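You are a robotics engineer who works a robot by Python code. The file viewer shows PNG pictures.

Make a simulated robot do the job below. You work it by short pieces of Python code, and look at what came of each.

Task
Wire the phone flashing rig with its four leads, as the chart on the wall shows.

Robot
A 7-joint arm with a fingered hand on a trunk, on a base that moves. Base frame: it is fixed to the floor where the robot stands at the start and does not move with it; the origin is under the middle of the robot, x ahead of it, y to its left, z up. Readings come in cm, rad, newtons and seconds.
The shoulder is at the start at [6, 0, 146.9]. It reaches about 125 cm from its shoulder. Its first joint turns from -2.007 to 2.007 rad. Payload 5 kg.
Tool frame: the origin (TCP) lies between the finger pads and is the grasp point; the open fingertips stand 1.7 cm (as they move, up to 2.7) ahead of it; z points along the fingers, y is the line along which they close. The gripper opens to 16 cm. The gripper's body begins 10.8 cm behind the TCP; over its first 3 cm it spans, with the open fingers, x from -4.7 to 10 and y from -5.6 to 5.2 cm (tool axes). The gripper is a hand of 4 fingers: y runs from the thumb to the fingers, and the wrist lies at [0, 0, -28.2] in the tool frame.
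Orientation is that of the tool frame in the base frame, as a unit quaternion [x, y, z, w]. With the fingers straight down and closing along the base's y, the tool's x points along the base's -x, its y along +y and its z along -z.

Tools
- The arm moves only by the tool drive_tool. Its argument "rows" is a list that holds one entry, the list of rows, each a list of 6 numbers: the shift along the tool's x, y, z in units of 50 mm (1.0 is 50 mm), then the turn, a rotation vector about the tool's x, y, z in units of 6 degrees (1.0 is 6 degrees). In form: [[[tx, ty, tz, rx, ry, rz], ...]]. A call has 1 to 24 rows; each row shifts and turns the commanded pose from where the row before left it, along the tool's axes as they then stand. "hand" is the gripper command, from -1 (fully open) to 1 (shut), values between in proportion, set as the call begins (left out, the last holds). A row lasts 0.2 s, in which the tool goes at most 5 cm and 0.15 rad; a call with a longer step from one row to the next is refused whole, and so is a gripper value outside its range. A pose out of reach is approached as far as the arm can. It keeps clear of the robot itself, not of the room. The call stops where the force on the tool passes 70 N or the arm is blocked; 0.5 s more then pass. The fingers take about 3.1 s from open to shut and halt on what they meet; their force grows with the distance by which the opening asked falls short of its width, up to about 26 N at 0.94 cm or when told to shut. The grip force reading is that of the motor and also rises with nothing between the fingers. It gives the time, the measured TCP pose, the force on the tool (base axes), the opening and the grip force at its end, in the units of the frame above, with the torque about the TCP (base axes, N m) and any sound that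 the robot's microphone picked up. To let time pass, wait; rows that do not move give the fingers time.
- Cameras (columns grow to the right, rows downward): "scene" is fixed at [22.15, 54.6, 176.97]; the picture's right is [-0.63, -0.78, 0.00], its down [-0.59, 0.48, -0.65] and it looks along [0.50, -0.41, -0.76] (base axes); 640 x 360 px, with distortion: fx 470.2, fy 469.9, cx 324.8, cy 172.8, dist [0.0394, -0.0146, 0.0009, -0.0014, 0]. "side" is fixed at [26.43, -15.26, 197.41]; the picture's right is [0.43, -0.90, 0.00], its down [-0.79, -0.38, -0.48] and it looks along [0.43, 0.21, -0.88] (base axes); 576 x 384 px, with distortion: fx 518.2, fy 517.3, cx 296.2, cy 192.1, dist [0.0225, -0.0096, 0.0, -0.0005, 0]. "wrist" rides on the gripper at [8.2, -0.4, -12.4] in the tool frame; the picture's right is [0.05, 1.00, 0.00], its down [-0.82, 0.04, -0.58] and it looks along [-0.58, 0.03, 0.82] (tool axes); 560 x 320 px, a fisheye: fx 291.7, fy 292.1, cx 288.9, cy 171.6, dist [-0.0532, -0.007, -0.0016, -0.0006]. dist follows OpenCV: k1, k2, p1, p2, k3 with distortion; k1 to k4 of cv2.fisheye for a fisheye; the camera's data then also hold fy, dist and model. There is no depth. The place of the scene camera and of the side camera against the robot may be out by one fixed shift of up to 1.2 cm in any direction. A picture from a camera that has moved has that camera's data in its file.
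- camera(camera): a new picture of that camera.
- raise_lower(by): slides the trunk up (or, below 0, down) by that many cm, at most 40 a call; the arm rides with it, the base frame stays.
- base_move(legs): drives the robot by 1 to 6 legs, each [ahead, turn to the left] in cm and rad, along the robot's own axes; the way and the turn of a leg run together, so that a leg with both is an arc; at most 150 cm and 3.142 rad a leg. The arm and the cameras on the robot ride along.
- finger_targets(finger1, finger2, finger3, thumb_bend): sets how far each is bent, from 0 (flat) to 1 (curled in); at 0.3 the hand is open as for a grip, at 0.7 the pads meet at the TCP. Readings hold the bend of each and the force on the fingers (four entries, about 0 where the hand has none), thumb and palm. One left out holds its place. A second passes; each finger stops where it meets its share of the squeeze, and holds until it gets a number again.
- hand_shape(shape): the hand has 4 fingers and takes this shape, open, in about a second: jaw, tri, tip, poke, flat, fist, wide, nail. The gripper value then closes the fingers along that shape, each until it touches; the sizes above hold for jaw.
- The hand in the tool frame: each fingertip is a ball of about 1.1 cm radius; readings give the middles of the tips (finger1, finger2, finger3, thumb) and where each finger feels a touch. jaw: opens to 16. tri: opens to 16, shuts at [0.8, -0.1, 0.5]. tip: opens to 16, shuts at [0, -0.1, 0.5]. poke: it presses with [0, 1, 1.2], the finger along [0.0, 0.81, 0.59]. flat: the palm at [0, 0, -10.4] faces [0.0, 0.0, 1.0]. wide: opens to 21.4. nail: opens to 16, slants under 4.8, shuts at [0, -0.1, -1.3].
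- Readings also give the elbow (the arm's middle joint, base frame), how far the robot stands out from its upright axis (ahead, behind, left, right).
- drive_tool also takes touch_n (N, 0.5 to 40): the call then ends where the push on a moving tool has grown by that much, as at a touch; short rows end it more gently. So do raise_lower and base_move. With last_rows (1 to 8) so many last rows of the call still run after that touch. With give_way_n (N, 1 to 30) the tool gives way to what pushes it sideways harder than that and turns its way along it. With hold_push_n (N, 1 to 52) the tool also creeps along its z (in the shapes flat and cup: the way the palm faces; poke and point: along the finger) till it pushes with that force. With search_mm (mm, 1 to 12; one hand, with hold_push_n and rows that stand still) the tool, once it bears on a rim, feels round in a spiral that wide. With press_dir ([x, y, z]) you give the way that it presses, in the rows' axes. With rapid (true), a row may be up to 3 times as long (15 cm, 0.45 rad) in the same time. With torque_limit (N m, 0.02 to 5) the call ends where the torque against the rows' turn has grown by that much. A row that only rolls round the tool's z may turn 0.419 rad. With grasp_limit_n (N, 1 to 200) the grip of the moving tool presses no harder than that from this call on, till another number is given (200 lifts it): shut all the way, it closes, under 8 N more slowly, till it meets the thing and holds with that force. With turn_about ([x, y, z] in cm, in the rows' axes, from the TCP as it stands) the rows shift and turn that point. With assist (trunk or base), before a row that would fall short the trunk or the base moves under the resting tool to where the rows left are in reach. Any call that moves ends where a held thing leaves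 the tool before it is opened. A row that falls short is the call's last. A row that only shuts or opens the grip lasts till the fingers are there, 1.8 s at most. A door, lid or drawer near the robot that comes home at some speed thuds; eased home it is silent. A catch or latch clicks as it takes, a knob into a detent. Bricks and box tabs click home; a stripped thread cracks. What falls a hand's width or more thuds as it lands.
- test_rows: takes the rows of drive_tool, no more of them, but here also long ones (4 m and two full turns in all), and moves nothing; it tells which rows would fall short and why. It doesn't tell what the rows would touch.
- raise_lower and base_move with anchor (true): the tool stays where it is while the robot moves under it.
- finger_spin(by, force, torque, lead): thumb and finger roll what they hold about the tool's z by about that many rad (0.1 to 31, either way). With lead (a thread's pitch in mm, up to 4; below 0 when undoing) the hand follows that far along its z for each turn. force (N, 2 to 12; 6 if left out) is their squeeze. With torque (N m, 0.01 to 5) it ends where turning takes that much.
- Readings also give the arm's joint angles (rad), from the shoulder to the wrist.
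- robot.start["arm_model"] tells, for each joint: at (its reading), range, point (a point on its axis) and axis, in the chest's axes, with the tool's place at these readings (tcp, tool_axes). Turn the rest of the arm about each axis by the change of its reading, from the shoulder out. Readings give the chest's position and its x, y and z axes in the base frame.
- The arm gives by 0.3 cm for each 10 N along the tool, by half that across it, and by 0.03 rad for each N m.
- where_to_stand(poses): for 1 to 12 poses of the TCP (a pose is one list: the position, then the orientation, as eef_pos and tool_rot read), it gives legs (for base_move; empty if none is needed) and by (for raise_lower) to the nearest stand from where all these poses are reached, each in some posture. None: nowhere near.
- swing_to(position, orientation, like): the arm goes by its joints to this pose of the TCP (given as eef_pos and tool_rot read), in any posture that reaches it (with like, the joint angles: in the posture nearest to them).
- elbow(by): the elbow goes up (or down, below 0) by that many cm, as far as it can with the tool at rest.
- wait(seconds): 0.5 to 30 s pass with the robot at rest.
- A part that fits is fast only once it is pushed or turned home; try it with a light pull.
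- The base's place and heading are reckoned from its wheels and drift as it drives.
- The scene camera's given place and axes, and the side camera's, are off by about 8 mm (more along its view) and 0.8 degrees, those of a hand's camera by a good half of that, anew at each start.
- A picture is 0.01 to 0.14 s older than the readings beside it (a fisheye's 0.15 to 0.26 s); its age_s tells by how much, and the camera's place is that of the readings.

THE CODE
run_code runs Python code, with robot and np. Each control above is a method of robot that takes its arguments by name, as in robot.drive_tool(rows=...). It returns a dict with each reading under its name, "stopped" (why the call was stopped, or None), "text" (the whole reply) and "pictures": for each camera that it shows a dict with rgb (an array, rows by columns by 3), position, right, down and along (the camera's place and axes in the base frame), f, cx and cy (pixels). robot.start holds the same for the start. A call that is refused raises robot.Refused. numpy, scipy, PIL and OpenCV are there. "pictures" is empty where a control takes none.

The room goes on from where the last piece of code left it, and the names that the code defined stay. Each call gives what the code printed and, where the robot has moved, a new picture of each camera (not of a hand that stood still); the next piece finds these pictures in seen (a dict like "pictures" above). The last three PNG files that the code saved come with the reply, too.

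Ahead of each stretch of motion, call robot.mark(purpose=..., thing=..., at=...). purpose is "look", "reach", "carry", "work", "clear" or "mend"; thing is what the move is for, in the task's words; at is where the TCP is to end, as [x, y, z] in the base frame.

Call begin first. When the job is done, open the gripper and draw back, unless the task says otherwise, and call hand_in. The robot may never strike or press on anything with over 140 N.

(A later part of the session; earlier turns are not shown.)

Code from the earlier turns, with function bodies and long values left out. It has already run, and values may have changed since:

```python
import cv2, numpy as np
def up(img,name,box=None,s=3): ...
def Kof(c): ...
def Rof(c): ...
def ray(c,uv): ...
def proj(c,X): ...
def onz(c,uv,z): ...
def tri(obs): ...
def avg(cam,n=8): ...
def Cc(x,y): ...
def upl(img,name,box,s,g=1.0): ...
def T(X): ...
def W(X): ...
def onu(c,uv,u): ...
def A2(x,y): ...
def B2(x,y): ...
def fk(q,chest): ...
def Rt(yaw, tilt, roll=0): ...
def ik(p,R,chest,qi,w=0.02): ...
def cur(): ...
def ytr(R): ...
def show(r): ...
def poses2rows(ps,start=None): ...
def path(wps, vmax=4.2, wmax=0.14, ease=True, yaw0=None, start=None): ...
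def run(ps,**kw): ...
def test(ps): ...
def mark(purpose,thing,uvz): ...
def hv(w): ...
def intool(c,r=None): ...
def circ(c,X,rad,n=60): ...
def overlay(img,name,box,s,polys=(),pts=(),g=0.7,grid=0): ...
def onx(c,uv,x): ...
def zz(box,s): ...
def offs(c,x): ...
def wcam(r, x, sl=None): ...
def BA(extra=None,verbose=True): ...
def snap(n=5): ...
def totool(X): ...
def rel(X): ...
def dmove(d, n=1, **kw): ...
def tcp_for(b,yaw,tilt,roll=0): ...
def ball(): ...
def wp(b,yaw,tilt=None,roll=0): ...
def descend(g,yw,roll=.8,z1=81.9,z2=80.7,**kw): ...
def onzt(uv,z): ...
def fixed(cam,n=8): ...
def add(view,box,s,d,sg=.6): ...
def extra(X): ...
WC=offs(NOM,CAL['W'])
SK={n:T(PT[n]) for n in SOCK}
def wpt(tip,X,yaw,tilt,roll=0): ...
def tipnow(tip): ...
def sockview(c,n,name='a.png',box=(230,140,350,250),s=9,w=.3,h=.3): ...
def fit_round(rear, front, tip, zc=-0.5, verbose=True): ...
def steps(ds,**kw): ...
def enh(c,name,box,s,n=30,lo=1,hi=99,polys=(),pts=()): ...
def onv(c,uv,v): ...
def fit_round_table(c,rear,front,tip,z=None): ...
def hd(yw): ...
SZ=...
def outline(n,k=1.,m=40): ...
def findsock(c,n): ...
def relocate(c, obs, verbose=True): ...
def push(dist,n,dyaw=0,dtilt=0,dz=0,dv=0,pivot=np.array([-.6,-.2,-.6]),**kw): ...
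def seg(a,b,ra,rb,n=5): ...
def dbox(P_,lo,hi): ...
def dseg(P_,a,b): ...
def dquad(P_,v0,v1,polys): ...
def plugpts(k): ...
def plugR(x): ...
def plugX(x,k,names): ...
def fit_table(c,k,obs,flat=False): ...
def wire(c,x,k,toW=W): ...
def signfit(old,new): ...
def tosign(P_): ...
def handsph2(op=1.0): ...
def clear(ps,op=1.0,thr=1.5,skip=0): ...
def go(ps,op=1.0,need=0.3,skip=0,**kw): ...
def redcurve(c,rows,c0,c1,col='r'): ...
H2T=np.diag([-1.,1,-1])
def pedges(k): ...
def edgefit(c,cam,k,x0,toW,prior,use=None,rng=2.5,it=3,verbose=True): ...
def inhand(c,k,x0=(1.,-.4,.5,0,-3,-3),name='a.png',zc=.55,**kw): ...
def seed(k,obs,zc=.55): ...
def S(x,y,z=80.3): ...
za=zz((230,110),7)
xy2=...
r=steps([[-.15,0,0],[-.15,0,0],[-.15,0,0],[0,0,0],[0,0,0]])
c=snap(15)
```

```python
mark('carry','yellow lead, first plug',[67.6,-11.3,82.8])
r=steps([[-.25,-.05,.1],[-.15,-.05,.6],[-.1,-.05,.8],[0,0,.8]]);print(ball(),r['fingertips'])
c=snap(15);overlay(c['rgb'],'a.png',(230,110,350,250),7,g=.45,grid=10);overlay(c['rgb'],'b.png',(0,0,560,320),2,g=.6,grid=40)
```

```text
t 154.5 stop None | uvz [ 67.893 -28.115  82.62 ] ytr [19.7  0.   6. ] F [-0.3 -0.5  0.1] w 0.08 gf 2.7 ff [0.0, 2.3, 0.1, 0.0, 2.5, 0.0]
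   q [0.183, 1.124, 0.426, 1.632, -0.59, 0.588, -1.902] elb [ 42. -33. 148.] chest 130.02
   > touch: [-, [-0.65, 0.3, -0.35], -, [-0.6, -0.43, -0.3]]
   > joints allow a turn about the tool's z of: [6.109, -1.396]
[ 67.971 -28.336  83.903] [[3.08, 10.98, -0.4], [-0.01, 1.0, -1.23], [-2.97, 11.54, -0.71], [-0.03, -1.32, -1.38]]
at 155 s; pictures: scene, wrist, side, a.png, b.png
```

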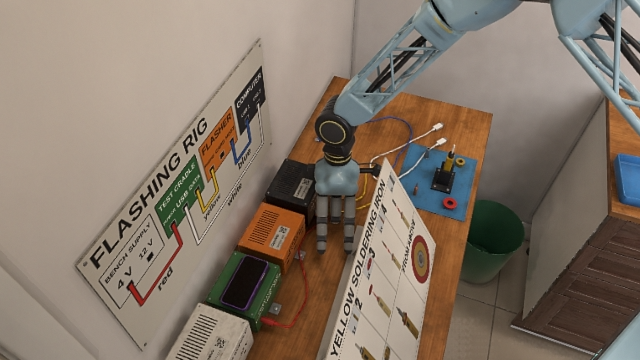

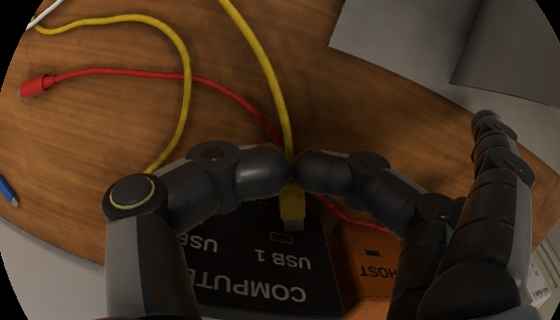

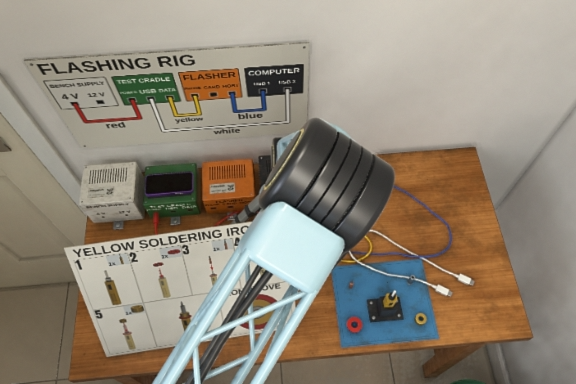

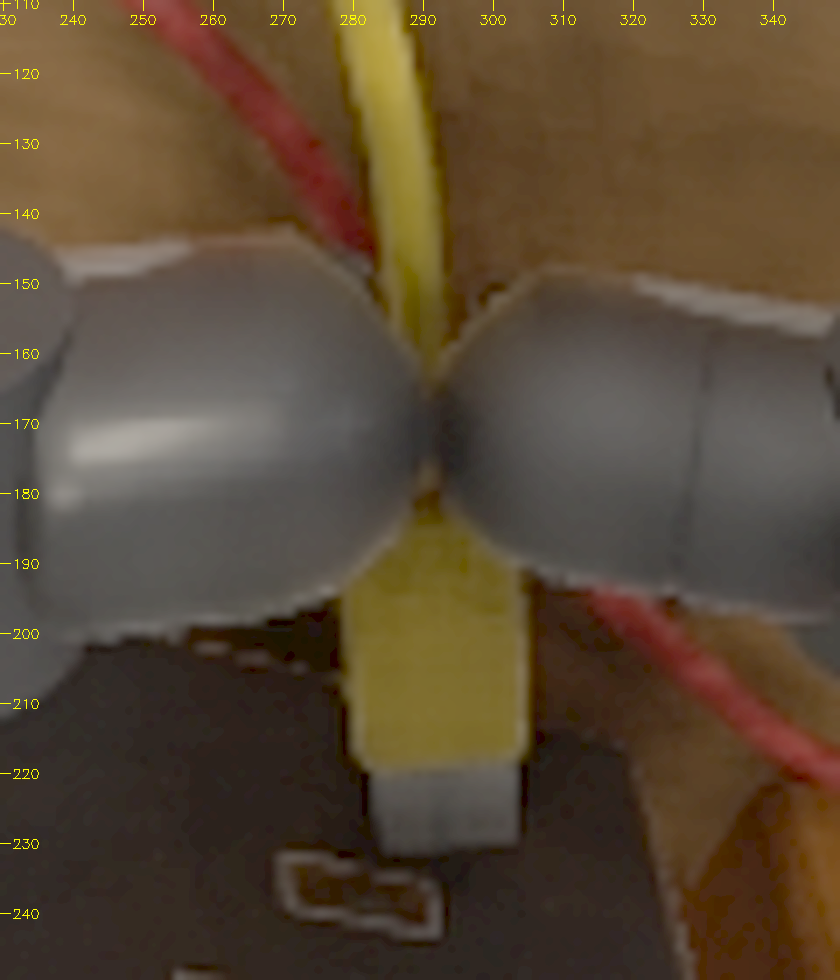

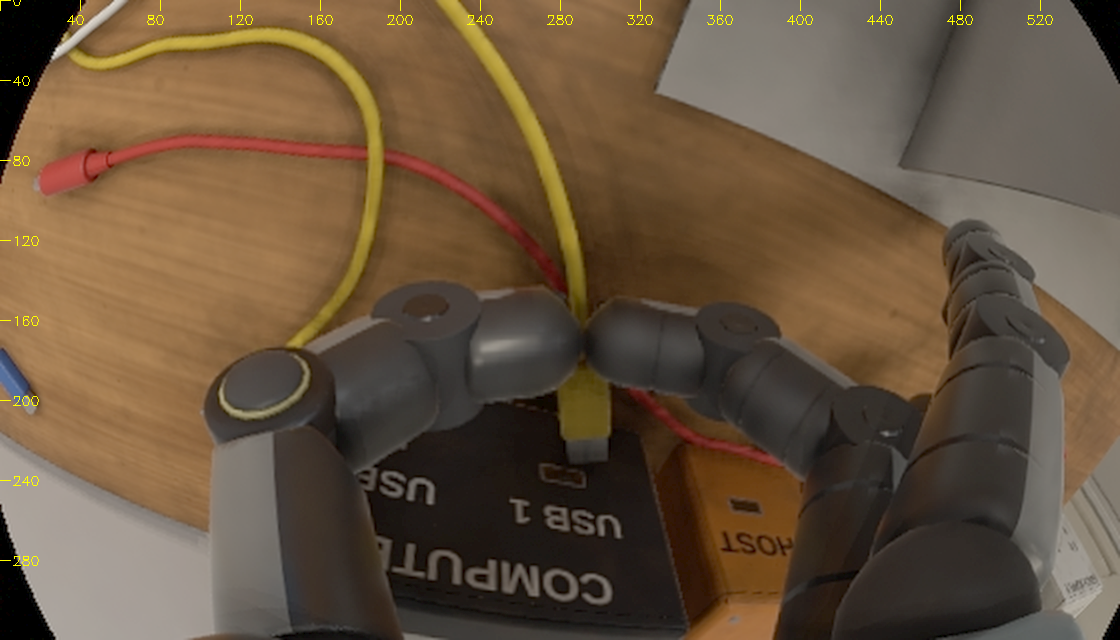

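```python
print('R on table?',T(onz(c,[za(*p) for p in[(170,20),(280,140),(355,245),(630,605),(730,700),(830,780)]],80.2)).round(2).tolist())
c=snap(25)
x0=seed('yel',{'fl':za(528,760),'fr':za(355,772),'tl':za(520,846),'tr':za(378,856),'rl':(304,182),'rr':(278,183)},zc=.45)
xh,TIP=inhand(c,'yel',x0=x0,zc=.45,use=['left','right','front','ml','mr','end'])
```

```text
R on table? [[67.21, -30.36, 80.2], [67.95, -29.12, 80.2], [68.69, -28.15, 80.2], [71.62, -24.03, 80.2], [72.49, -22.4, 80.2], [73.25, -20.68, 80.2]]
seed [ 0.99  0.09  0.44  5.47 -0.45 -2.02] [-0.1  0.7  0.6  0.3 -0.7 -0.1  0.3 -0.5  0.3 -0.4 -0.5  0.1]
rear [0.64 0.   0.52] yaw,pitch,roll [ 6.4  4.  -4. ] sd [0.06 0.02 0.05 0.34 0.91 1.79] n 29
{'left': (0.1, 8), 'right': (0.02, 7), 'front': (-0.25, 4), 'ml': (0.09, 3), 'mr': (0.09, 3), 'end': (0.05, 4)}
tip in tool [-4.458  0.427 -0.788]
at 155 s; pictures: a.png
```

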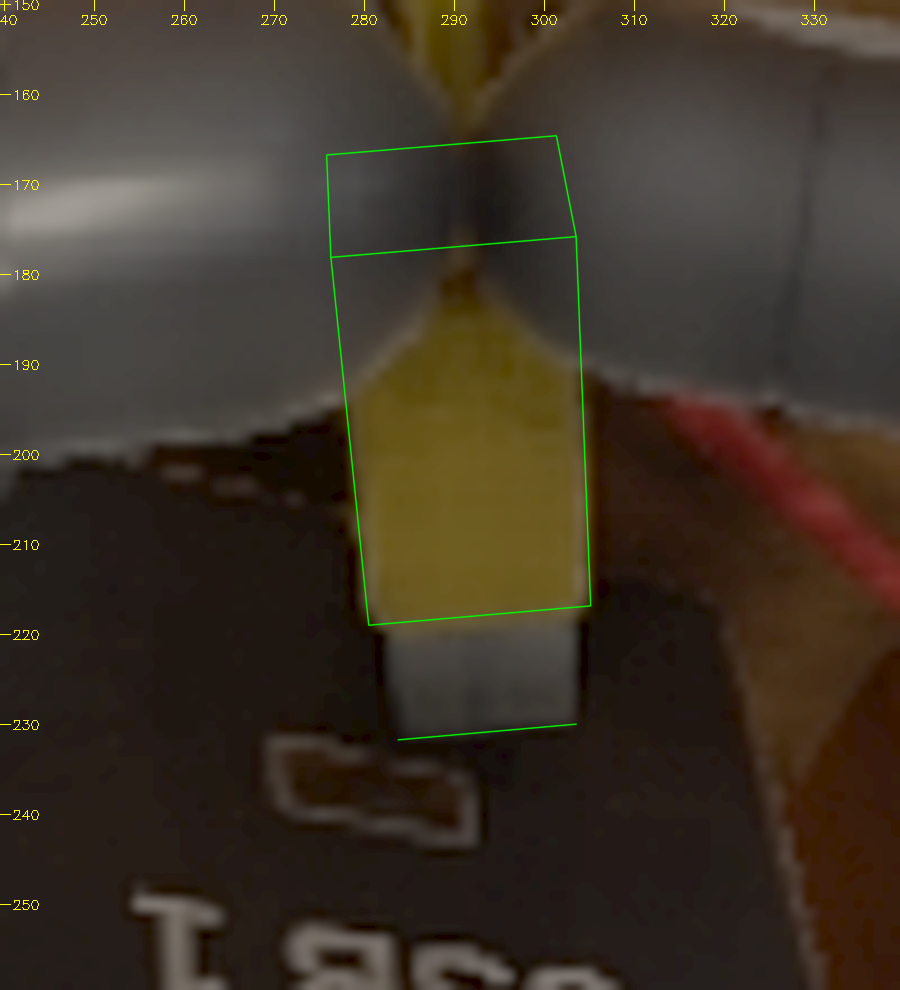

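```python
def inhand2(c,k,x0,zf,roll,pitch=0,sz=.08,sp=1.5,sr=1.5,name='a.png',**kw):
    toW=lambda X:X@H2T
    prior=lambda x:[(plugX(x,k,['tip'])[0][2]-zf)/sz,(x[4]-pitch)/sp,(x[5]-roll)/sr]
    x=edgefit(c,WC,k,x0,toW,prior,**kw)
    overlay(c['rgb'],name,(240,150,340,260),9,wire(WC,x,k,toW),g=.55,grid=10)
    tip=plugX(x,k,['tip'])[0]@H2T;print('tip in tool',tip.round(3));return x,tip
xh,TIP=inhand2(c,'yel',[1.05,.09,.3,5.5,0,-6],.25,-6,sz=.03,use=['left','right','front','ml','mr','end'])
print(SZ)
for zt in(-.2,-.3,-.4,-.5,-.6,-.8): print(zt,onzt(proj(WC,TIP),zt).round(2))
sh,cc=relocate(c,{n:findsock(c,n)[0] for n in('USB1','HOST')})
```

```text
rear [0.8  0.   0.48] yaw,pitch,roll [ 6.4  1.8 -5.1] sd [0.11 0.02 0.12 0.35 1.2  1.48] n 28
{'left': (0.27, 8), 'right': (-0.33, 6), 'front': (0.26, 4), 'ml': (0.19, 3), 'mr': (-0.11, 3), 'end': (-0.19, 4)}
tip in tool [-4.623  0.435 -0.597]
{'4V': (0.31, 0.31), '12V': (0.31, 0.31), 'POWER': (0.31, 0.31), 'USB': (0.64, 0.27), 'HOST': (0.64, 0.27), 'USB1': (0.64, 0.27), 'USB2': (0.64, 0.27), 'DATA': (0.62, 0.45), 'PHONE': (0.62, 0.45), 'CARD': (0.66, 0.4)}
-0.2 [-5.03  0.46 -0.2 ]
-0.3 [-4.93  0.45 -0.3 ]
-0.4 [-4.83  0.45 -0.4 ]
-0.5 [-4.72  0.44 -0.5 ]
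-0.6 [-4.62  0.43 -0.6 ]
-0.8 [-4.42  0.42 -0.8 ]
shift [ 0.027 -0.096 -0.126 -0.171 -0.033 -0.058] res [[0.0, 0.0], [-0.1, -0.1]]
at 155 s; pictures: a.png
```

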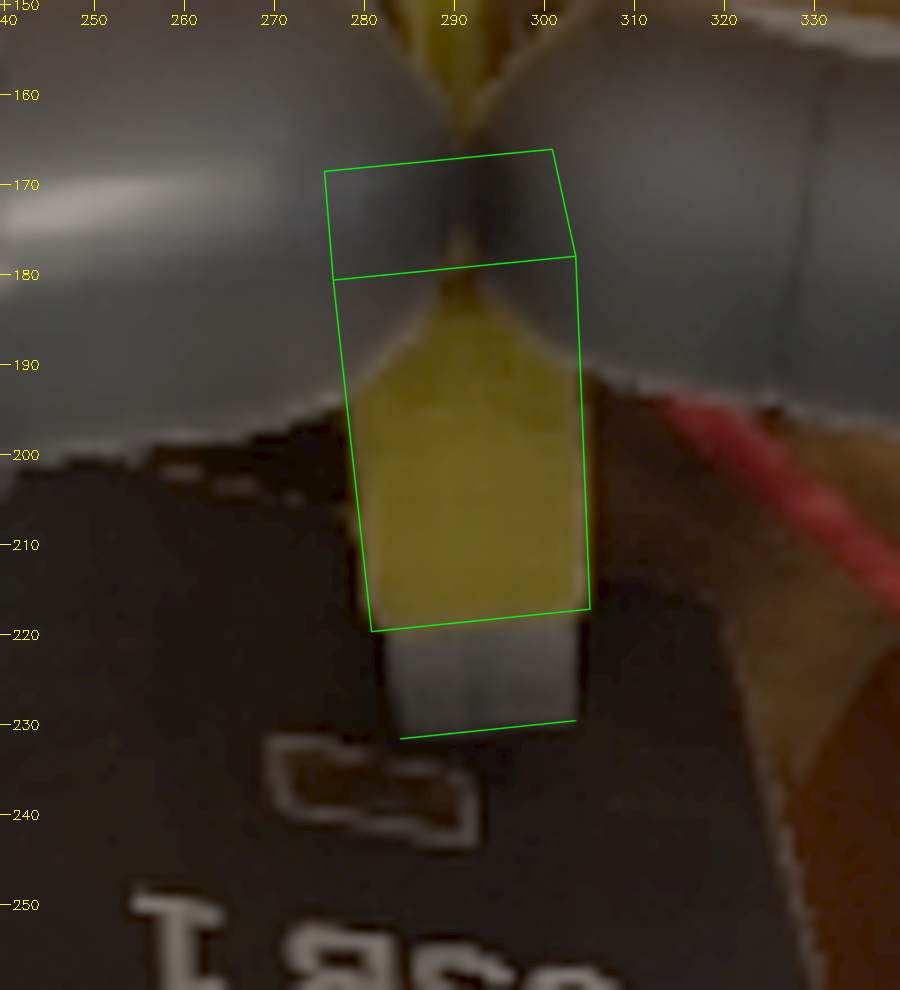

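```python
TIP=np.array([-4.9,.45,-.33])
pre=wpt(TIP,SK['PHONE']+[-.55,0,.12],-2,0,5.5);print(np.round(pre,2))
ps=path([wp((67.3,-27.2,84.4),8,roll=6),wp((66.9,-24,84.5),1,roll=5.5),wp((66.9,-19.5,84.5),-1,roll=5.5)],vmax=2.0,wmax=.1)
r=go(ps,op=.1,need=.2,skip=1)
c=snap(8);overlay(c['rgb'],'b.png',(0,0,560,320),2,g=.6,grid=40)
enh('side','a.png',(300,160,500,350),5,n=12)
```

```text
[ 67.47 -11.57  83.04  -2.     0.     5.5 ]
clearances {('cam', 'rib2'): (0.2, 6)}
t 156.4 stop None | uvz [ 66.761 -19.186  83.21 ] ytr [-1.  -0.2  5.4] F [ 0.1  0.8 -0.1] w 0.0 gf 2.7 ff [0.0, 2.4, 0.0, 0.1, 2.6, 0.0]
   q [0.009, 1.04, 0.318, 1.782, -0.471, 0.419, -1.489] elb [ 45. -25. 152.] chest 130.02
   > touch: [-, [-0.71, 0.35, -0.37], -, [-0.66, -0.36, -0.32]]
   > joints allow a turn about the tool's z of: [5.76, -2.094]
at 156 s; pictures: scene, wrist, side, b.png, a.png
```

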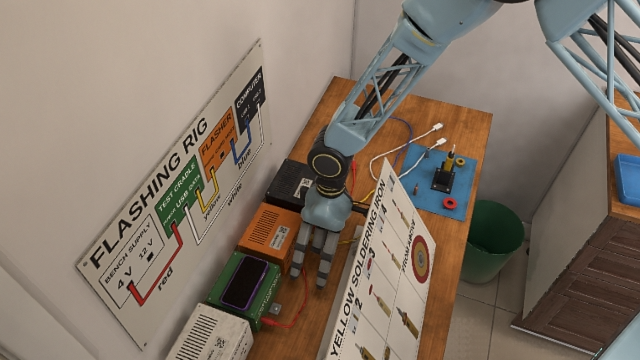

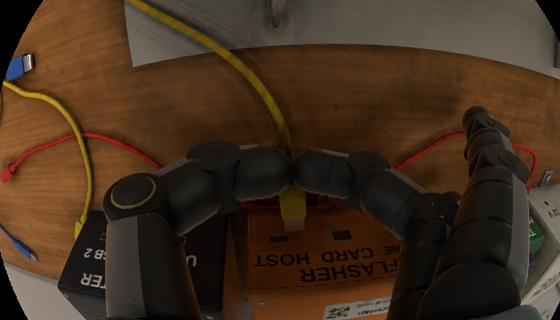

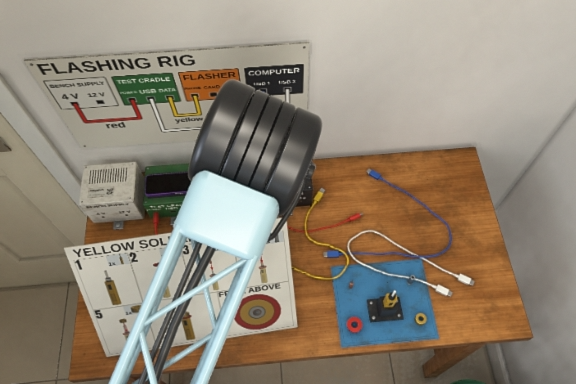

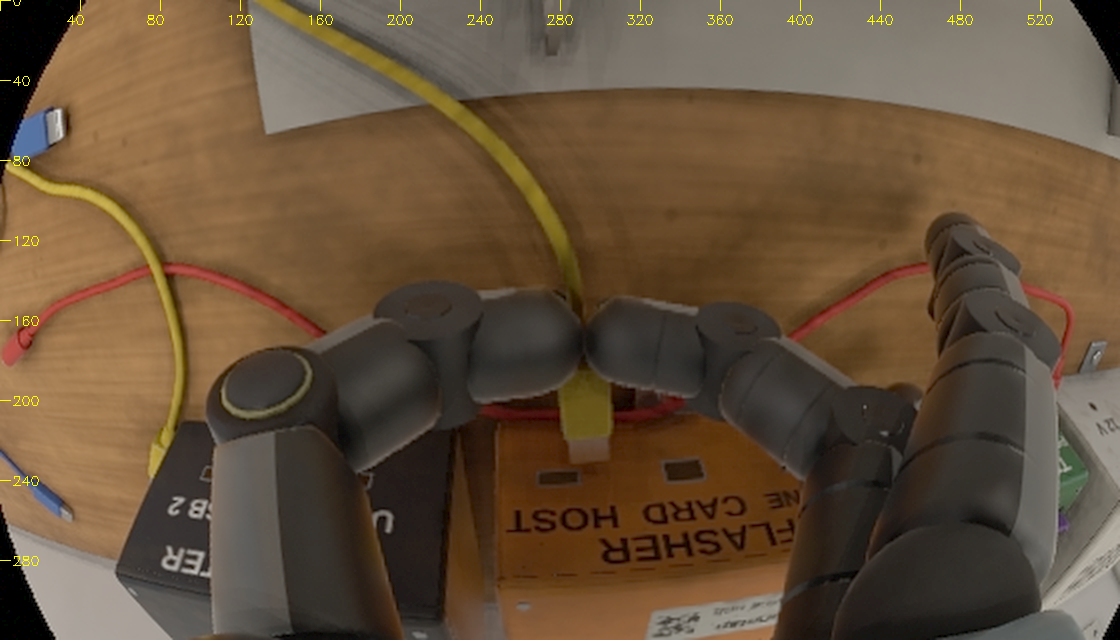

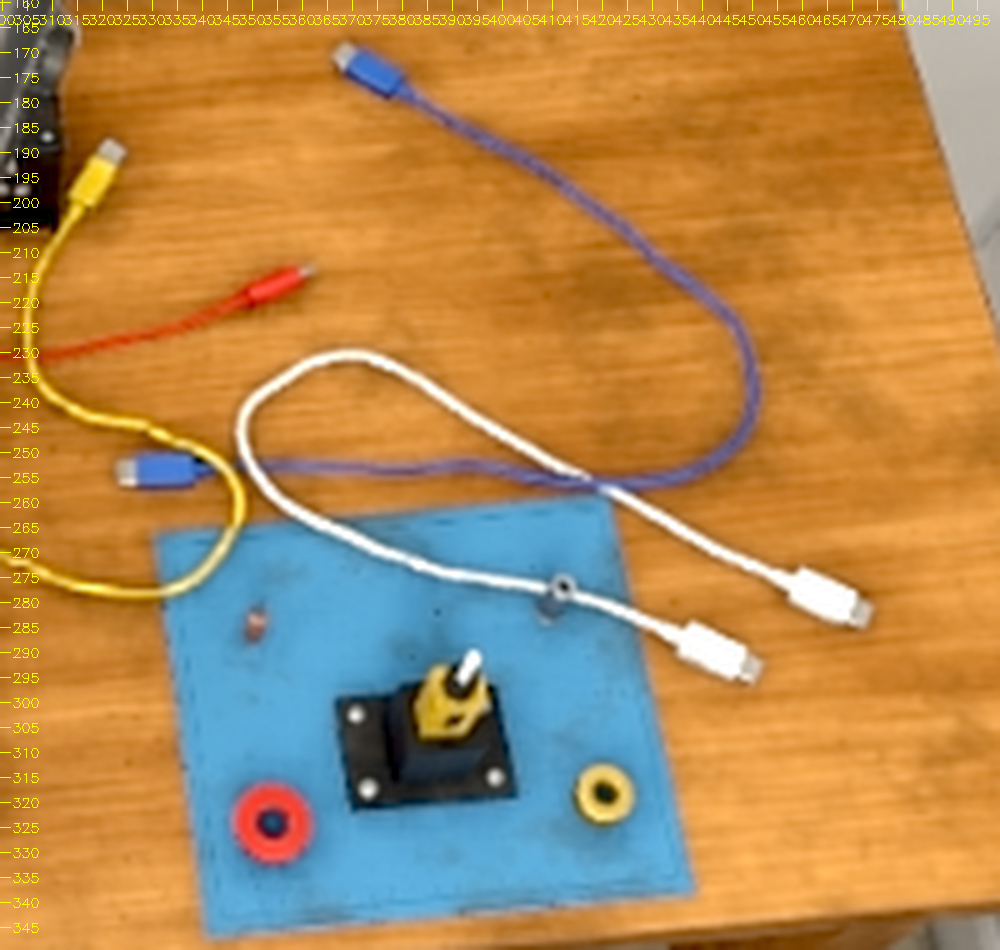

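```python
c=snap(8);print('plate corner',T(onz(c,(133,66.5),80.25)).round(2))
ps=path([wp((67.3,-15.5,84.4),-1.5,roll=5.5),pre],vmax=1.8,wmax=.1)
r=go(ps,op=.1,need=.1,skip=1)
r=show(robot.wait(seconds=.5))
c=snap(20);sockview(c,'PHONE',box=(240,170,350,270),s=9,w=.62,h=.45);overlay(c['rgb'],'b.png',(0,0,560,320),2,g=.6,grid=40)
enh('side','c.png',(280,160,480,350),5,n=12);print(tipnow(TIP))
```

```text
plate corner [ 62.08 -28.29  80.25]
clearances {('cam', 'rib2'): (0.2, 1), ('f3', 'green box'): (1.0, 5)}
t 157.9 stop None | uvz [ 67.464 -11.887  82.89 ] ytr [-1.5 -0.1  5.4] F [-0.2 -0.5  0.3] w 0.0 gf 2.7 ff [0.0, 2.4, 0.1, 0.0, 2.6, 0.0]
   q [-0.119, 1.031, 0.297, 1.812, -0.454, 0.379, -1.374] elb [ 47. -20. 152.] chest 130.02
   > touch: [-, [-0.73, 0.42, -0.39], -, [-0.51, -0.27, -0.38]]
   > joints allow a turn about the tool's z of: [5.76, -2.094]
t 158.4 stop None | uvz [ 67.439 -11.733  82.96 ] ytr [-1.9 -0.2  5.4] F [0.7 0.3 0.4] w 0.0 gf 3.1 ff [0.0, 2.4, 0.0, 0.1, 2.6, 0.0]
   q [-0.12, 1.031, 0.295, 1.812, -0.45, 0.375, -1.368] elb [ 47. -20. 152.] chest 130.02
   > mean force: [0.27, 0.09, -0.11]
   > touch: [-, [-0.74, 0.41, -0.42], -, [-0.54, -0.31, -0.41]]
[ 72.351 -11.475  83.317]
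at 158 s; pictures: scene, wrist, side, a.png, b.png, c.png
```

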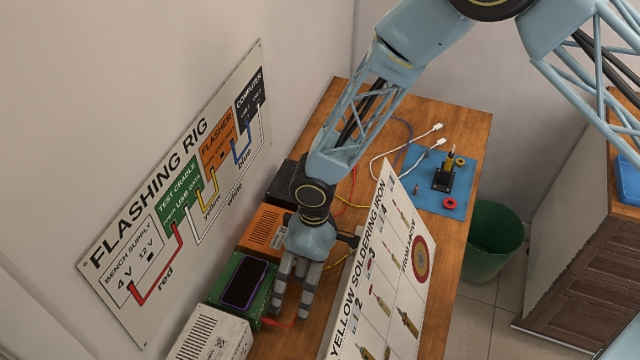

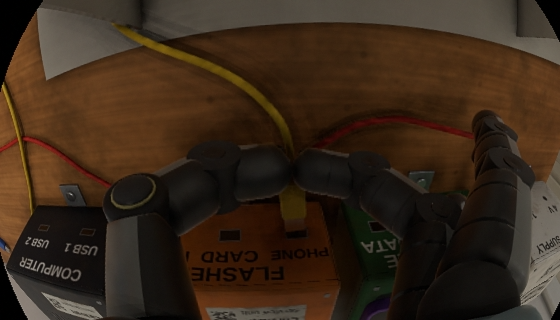

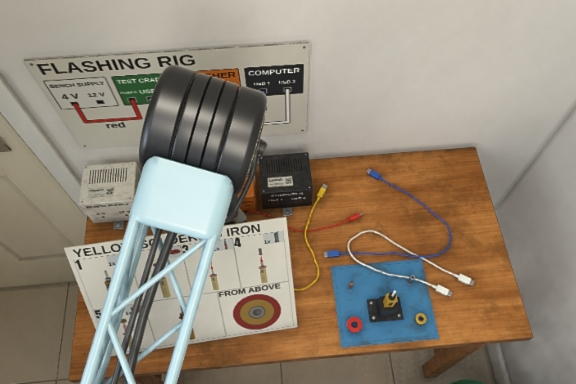

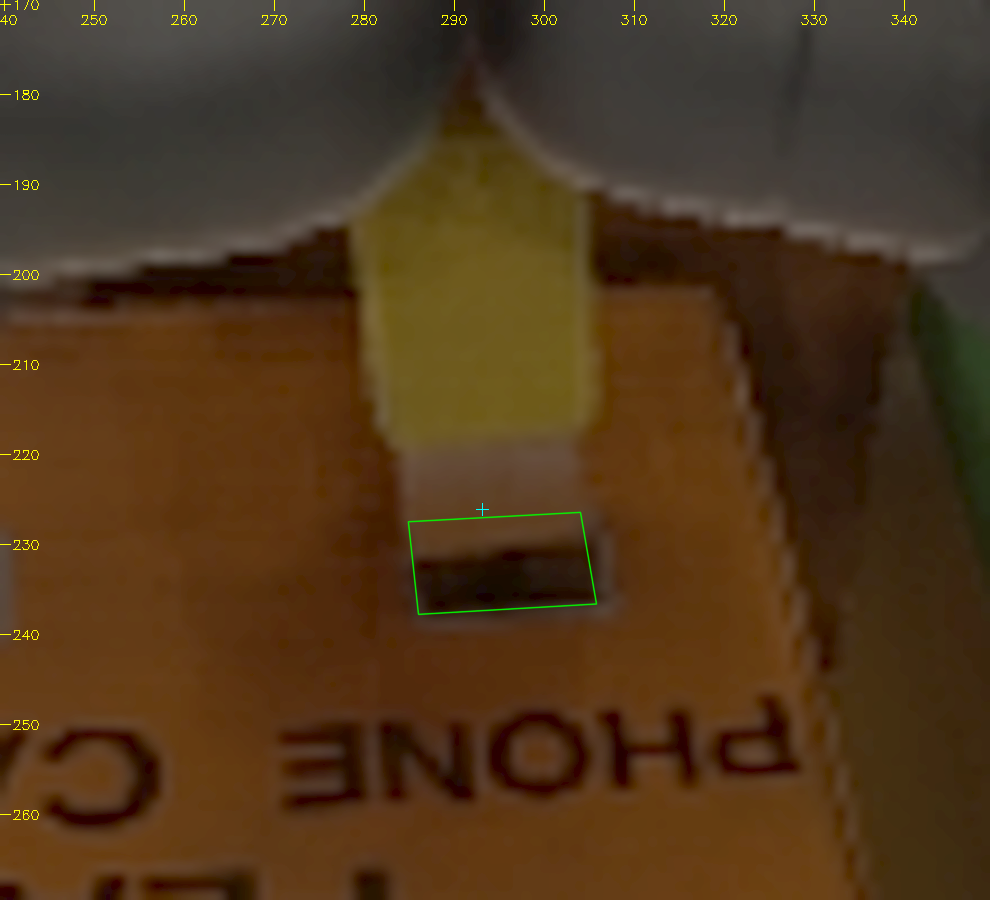

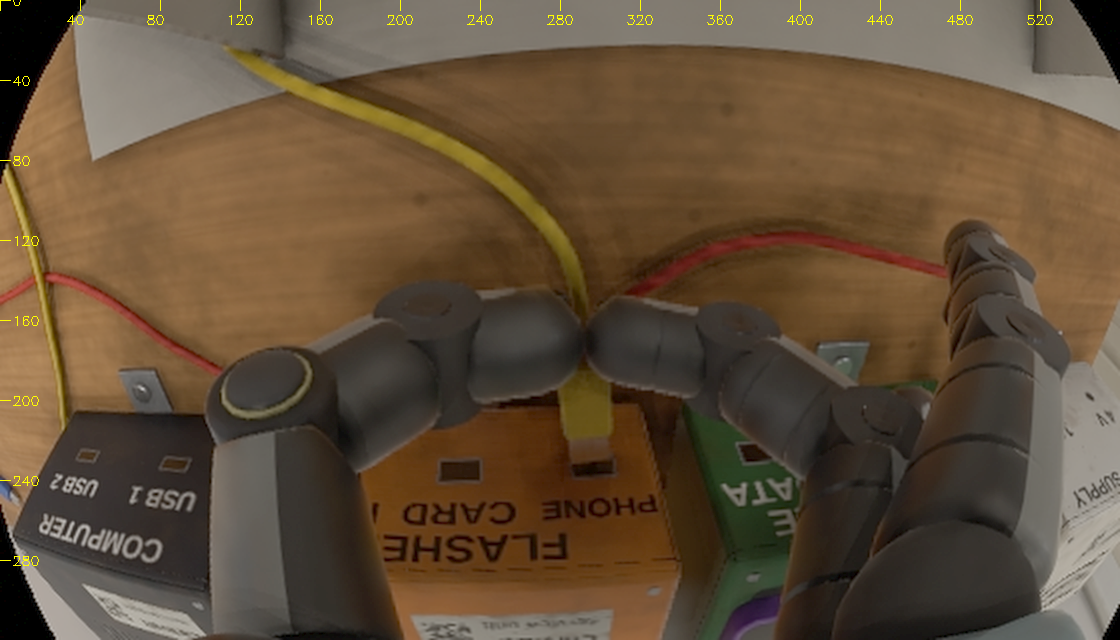

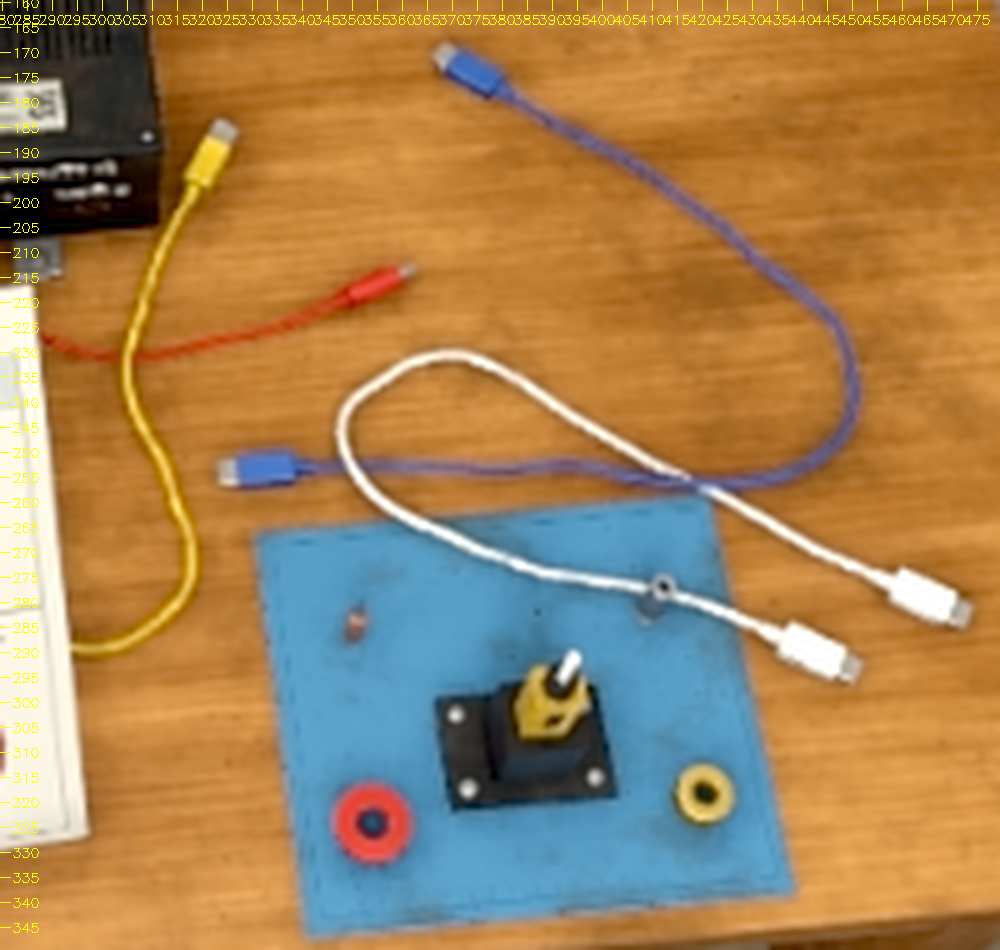

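```python
obs={n:findsock(c,n)[0] for n in('CARD','USB1','USB2')}
sh,cc=relocate(c,obs)
xh,TIP2=inhand2(c,'yel',[1.05,.09,.33,6.5,0,-5],.33,-5.5,sz=.01,use=['left','right','front','end','rear'],name='c.png')
def tiptrue(cc,TIP):
    # tool point -> table frame through the relocated camera
    Xc=(np.array(TIP)-WC['position'])@Rof(WC);return T(cc['position']+Rof(cc)@Xc)
print('tip',tiptrue(cc,TIP2).round(2),'socket',SK['PHONE'])
sockview(cc,'PHONE',box=(270,210,320,250),s=18,w=.62,h=.45)
enh('wrist','b.png',(270,210,320,250),18,n=30)
```

```text
shift [ 0.118 -0.05  -0.109 -0.095 -0.058  0.219] res [[-0.2, -0.2], [0.2, 0.2], [-0.0, -0.0]]
rear [1.06 0.09 0.21] yaw,pitch,roll [ 5.9  1.8 -5. ] sd [0.03 0.02 0.07 0.65 1.05 1.39] n 21
{'left': (0.3, 7), 'right': (-0.43, 7), 'front': (0.22, 3), 'end': (-0.23, 4)}
tip in tool [-4.89   0.482 -0.333]
tip [ 72.45 -11.47  83.21] socket [ 72.933 -11.323  83.293]
at 158 s; pictures: c.png, a.png, b.png
```

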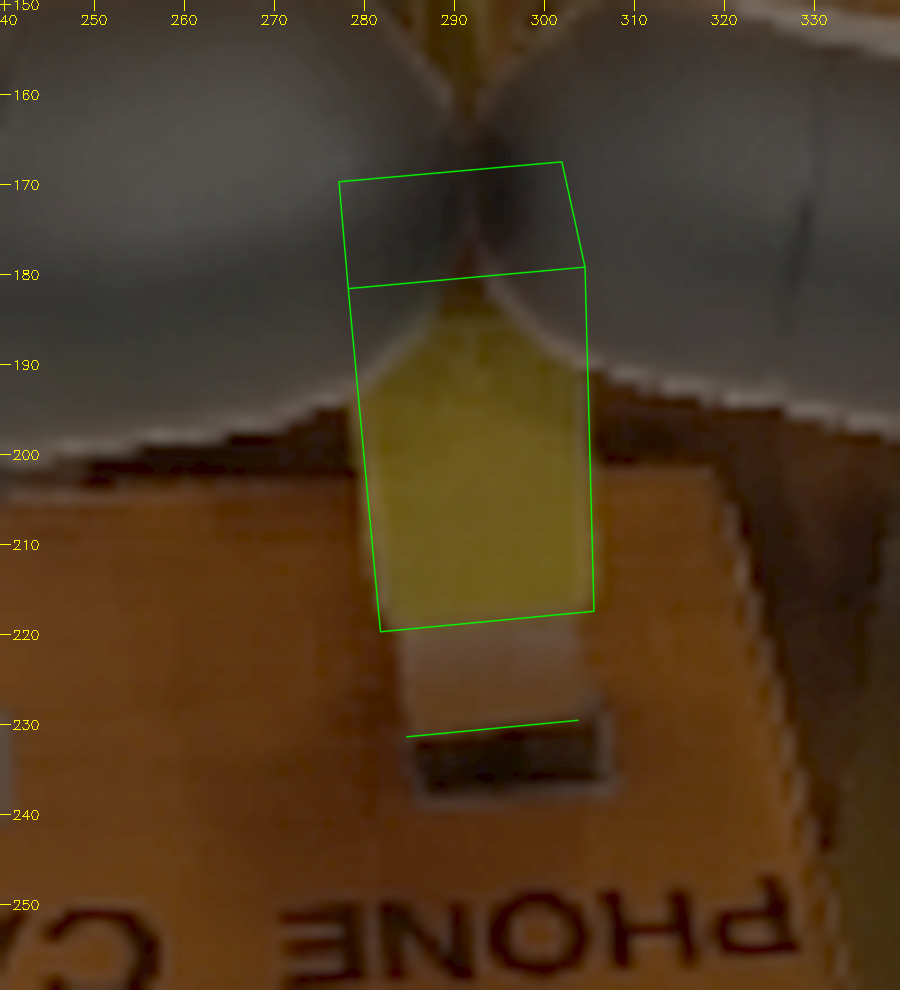

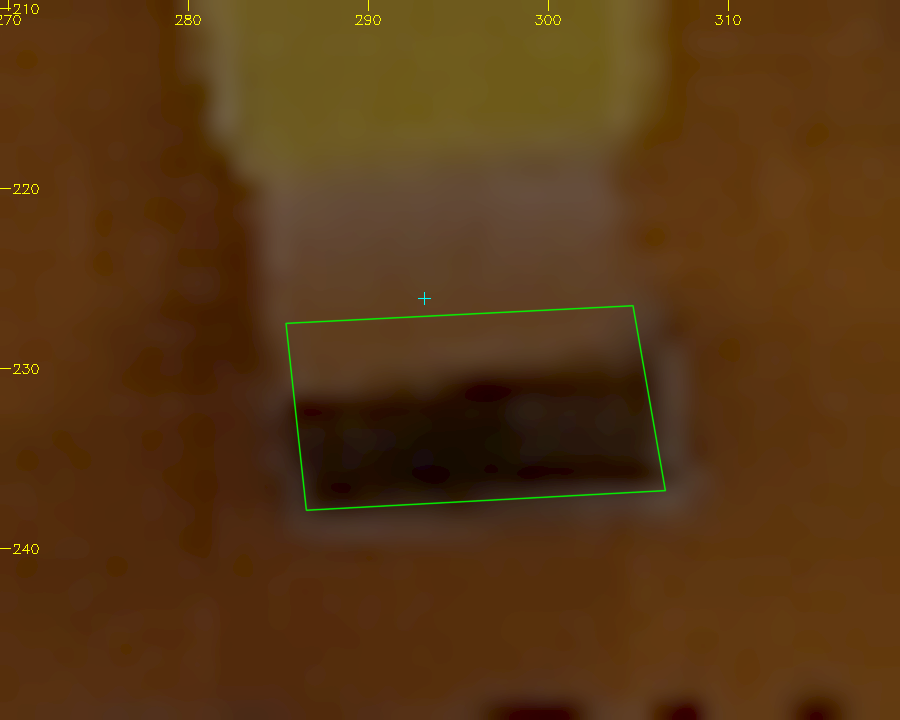

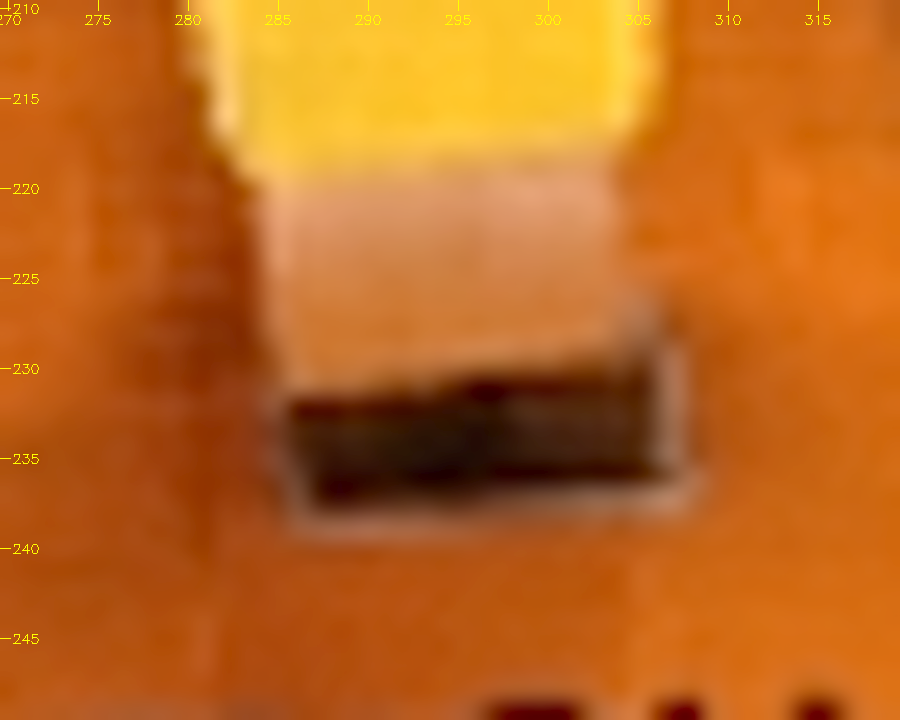

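```python
mark('work','yellow lead into PHONE',[69.1,-11.4,83.0])
TIP=TIP2
r=steps([[.12,.08,.14],[.13,.07,.11]],touch_n=5)
c=snap(20)
obs={n:findsock(c,n)[0] for n in('CARD','USB1','USB2')}
sh,cc=relocate(c,obs);print('tip',tiptrue(cc,TIP).round(2),tipnow(TIP).round(2))
enh('wrist','b.png',(270,205,320,250),18,n=20,polys=[proj(cc,W(SK['PHONE']+np.array([[0,a*.62,b*.45] for a,b in[(1,1),(1,-1),(-1,-1),(-1,1),(1,1)]])))])
```

```text
t 159.1 stop None | uvz [ 67.818 -11.563  83.31 ] ytr [-1.9 -0.2  5.4] F [ 0.1 -0.5 -0.3] w 0.0 gf 2.1 ff [0.0, 2.4, 0.0, 0.1, 2.6, 0.0]
   q [-0.122, 1.03, 0.298, 1.806, -0.449, 0.386, -1.368] elb [ 47. -20. 152.] chest 130.02
   > touch: [-, [-0.74, 0.41, -0.49], -, [-0.38, -0.28, -0.29]]
   > joints allow a turn about the tool's z of: [5.76, -2.094]
shift [-0.138 -0.055 -0.129 -0.125  0.121 -0.066] res [[-0.1, -0.2], [0.1, 0.3], [-0.1, -0.2]]
tip [ 72.55 -11.35  83.5 ] [ 72.72 -11.27  83.67]
at 159 s; pictures: scene, wrist, side, b.png
```

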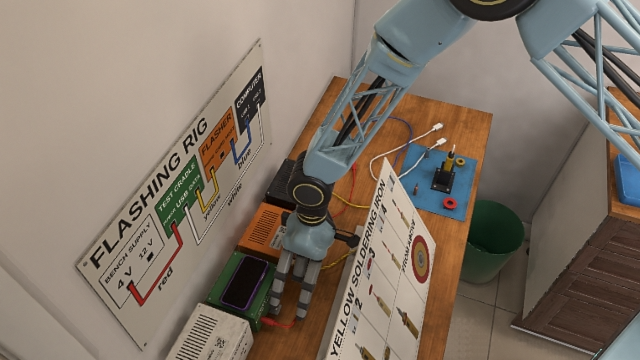

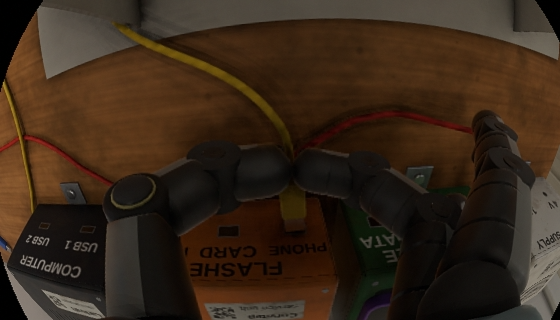

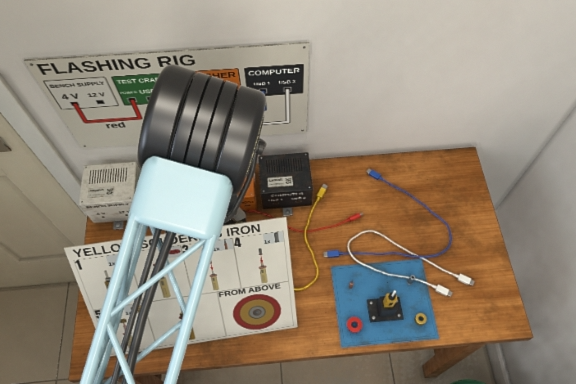

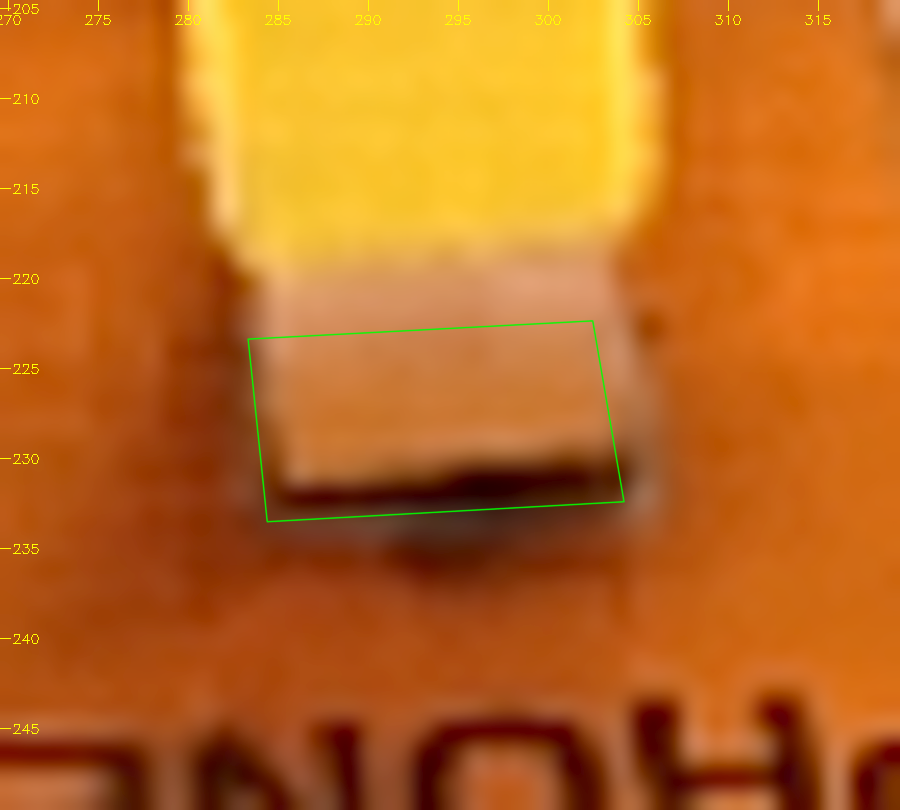

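```python
r=steps([[.13,0,-.06],[.13,0,-.07],[.13,0,-.07],[.13,0,-.04],[.13,0,0],[.1,0,0]],touch_n=5)
c=snap(20)
obs={n:findsock(c,n)[0] for n in('CARD','USB1','USB2')}
sh,cc=relocate(c,obs);print('tip',tiptrue(cc,TIP).round(2),tipnow(TIP).round(2))
enh('wrist','b.png',(260,175,330,250),12,n=20,polys=[proj(cc,W(SK['PHONE']+np.array([[0,a*.62,b*.45] for a,b in[(1,1),(1,-1),(-1,-1),(-1,1),(1,1)]])))])
```

```text
t 160.9 stop None | uvz [ 68.365 -11.503  83.1  ] ytr [-1.7 -0.3  5.4] F [-4.2  0.2  1.2] w 0.0 gf 4.7 ff [0.0, 4.5, 0.7, 0.0, 4.7, 0.0]
   q [-0.126, 1.038, 0.302, 1.787, -0.447, 0.396, -1.368] elb [ 47. -20. 152.] chest 130.02
   > touch: [-, [-0.73, 0.4, -0.41], [-4.23, 9.6, -3.01], [-0.66, -0.42, -0.4]]
   > joints allow a turn about the tool's z of: [5.585, -2.094]
shift [-0.016 -0.013 -0.042 -0.014  0.033 -0.06 ] res [[-0.1, -0.0], [0.2, 0.2], [-0.2, -0.2]]
tip [ 73.25 -11.23  83.4 ] [ 73.27 -11.2   83.45]
at 161 s; pictures: scene, wrist, side, b.png
```

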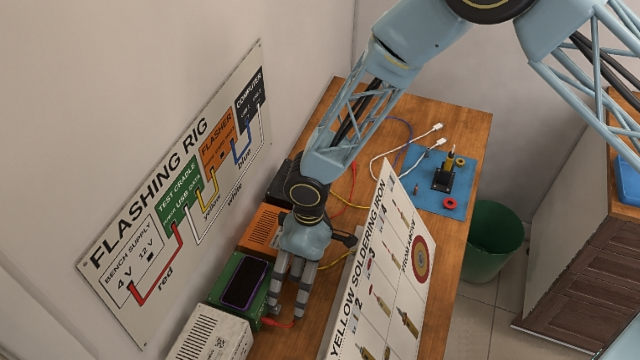

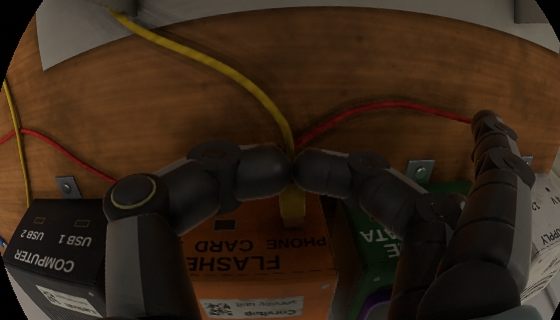

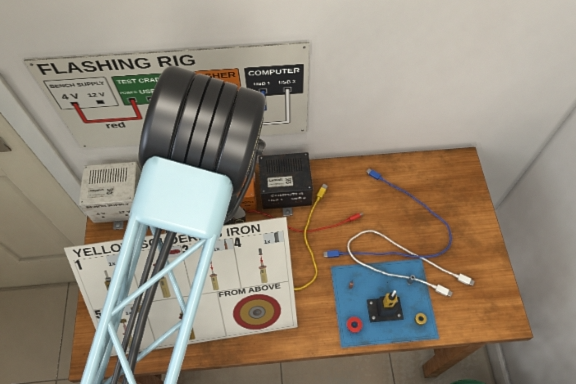

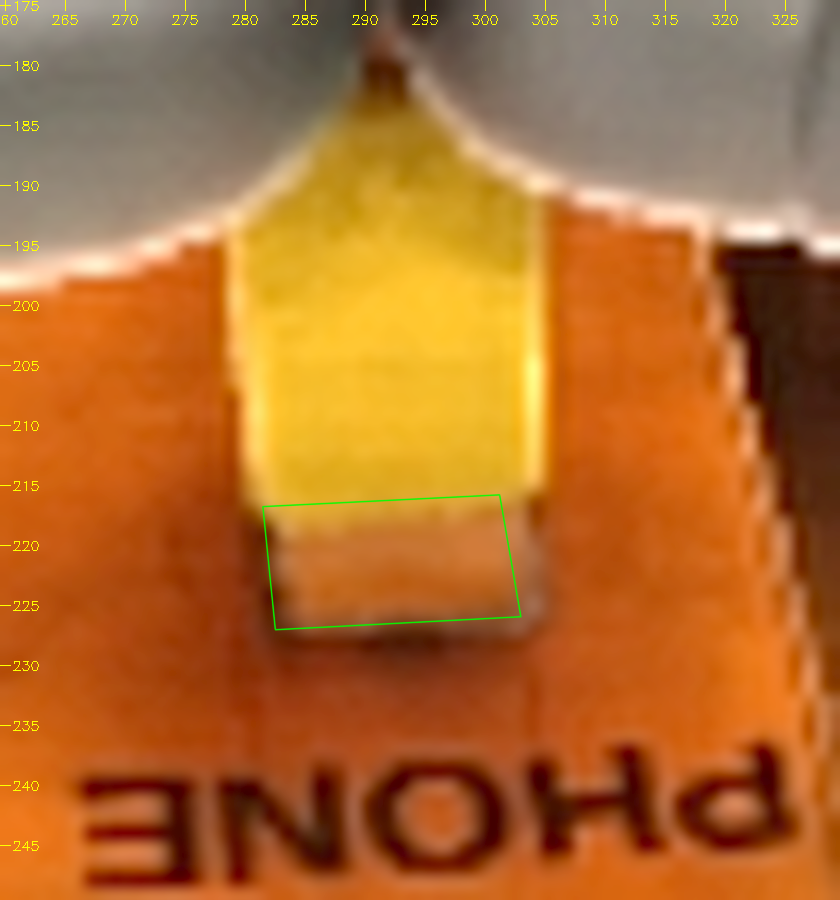

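```python
r=push(1.15,9,dyaw=5.5,dv=.12,touch_n=12)
print(r['fingertips'])
c=snap(15)
enh('wrist','b.png',(250,165,340,250),10,n=20)
```

```text
t 163.5 stop stopped in row 9: the force on the tool changed by as much as was asked; the commanded pose now lies on the row's line, as far along as the tool got | uvz [ 68.877 -11.561  82.97 ] ytr [ 3.3 -0.3  5.5] F [-3.9 -1.5  0.5] w 0.0 gf 5.2 ff [0.0, 5.4, 0.0, 0.0, 6.8, 0.0]
   q [-0.106, 1.051, 0.328, 1.766, -0.48, 0.424, -1.436] elb [ 47. -21. 151.] chest 130.02
   > touch: [-, [-0.59, 0.41, -0.38], -, [-0.82, -0.47, -0.61]]
   > joints allow a turn about the tool's z of: [5.76, -2.094]
   > stopped in row 9: the force on the tool changed by as much as was asked; the commanded pose now lies on the row's line, as far along as the tool got
[[3.02, 10.03, 0.2], [-0.01, 1.0, -1.23], [-3.05, 9.99, 0.27], [0.04, -1.28, -1.39]]
at 163 s; pictures: scene, wrist, side, b.png
```

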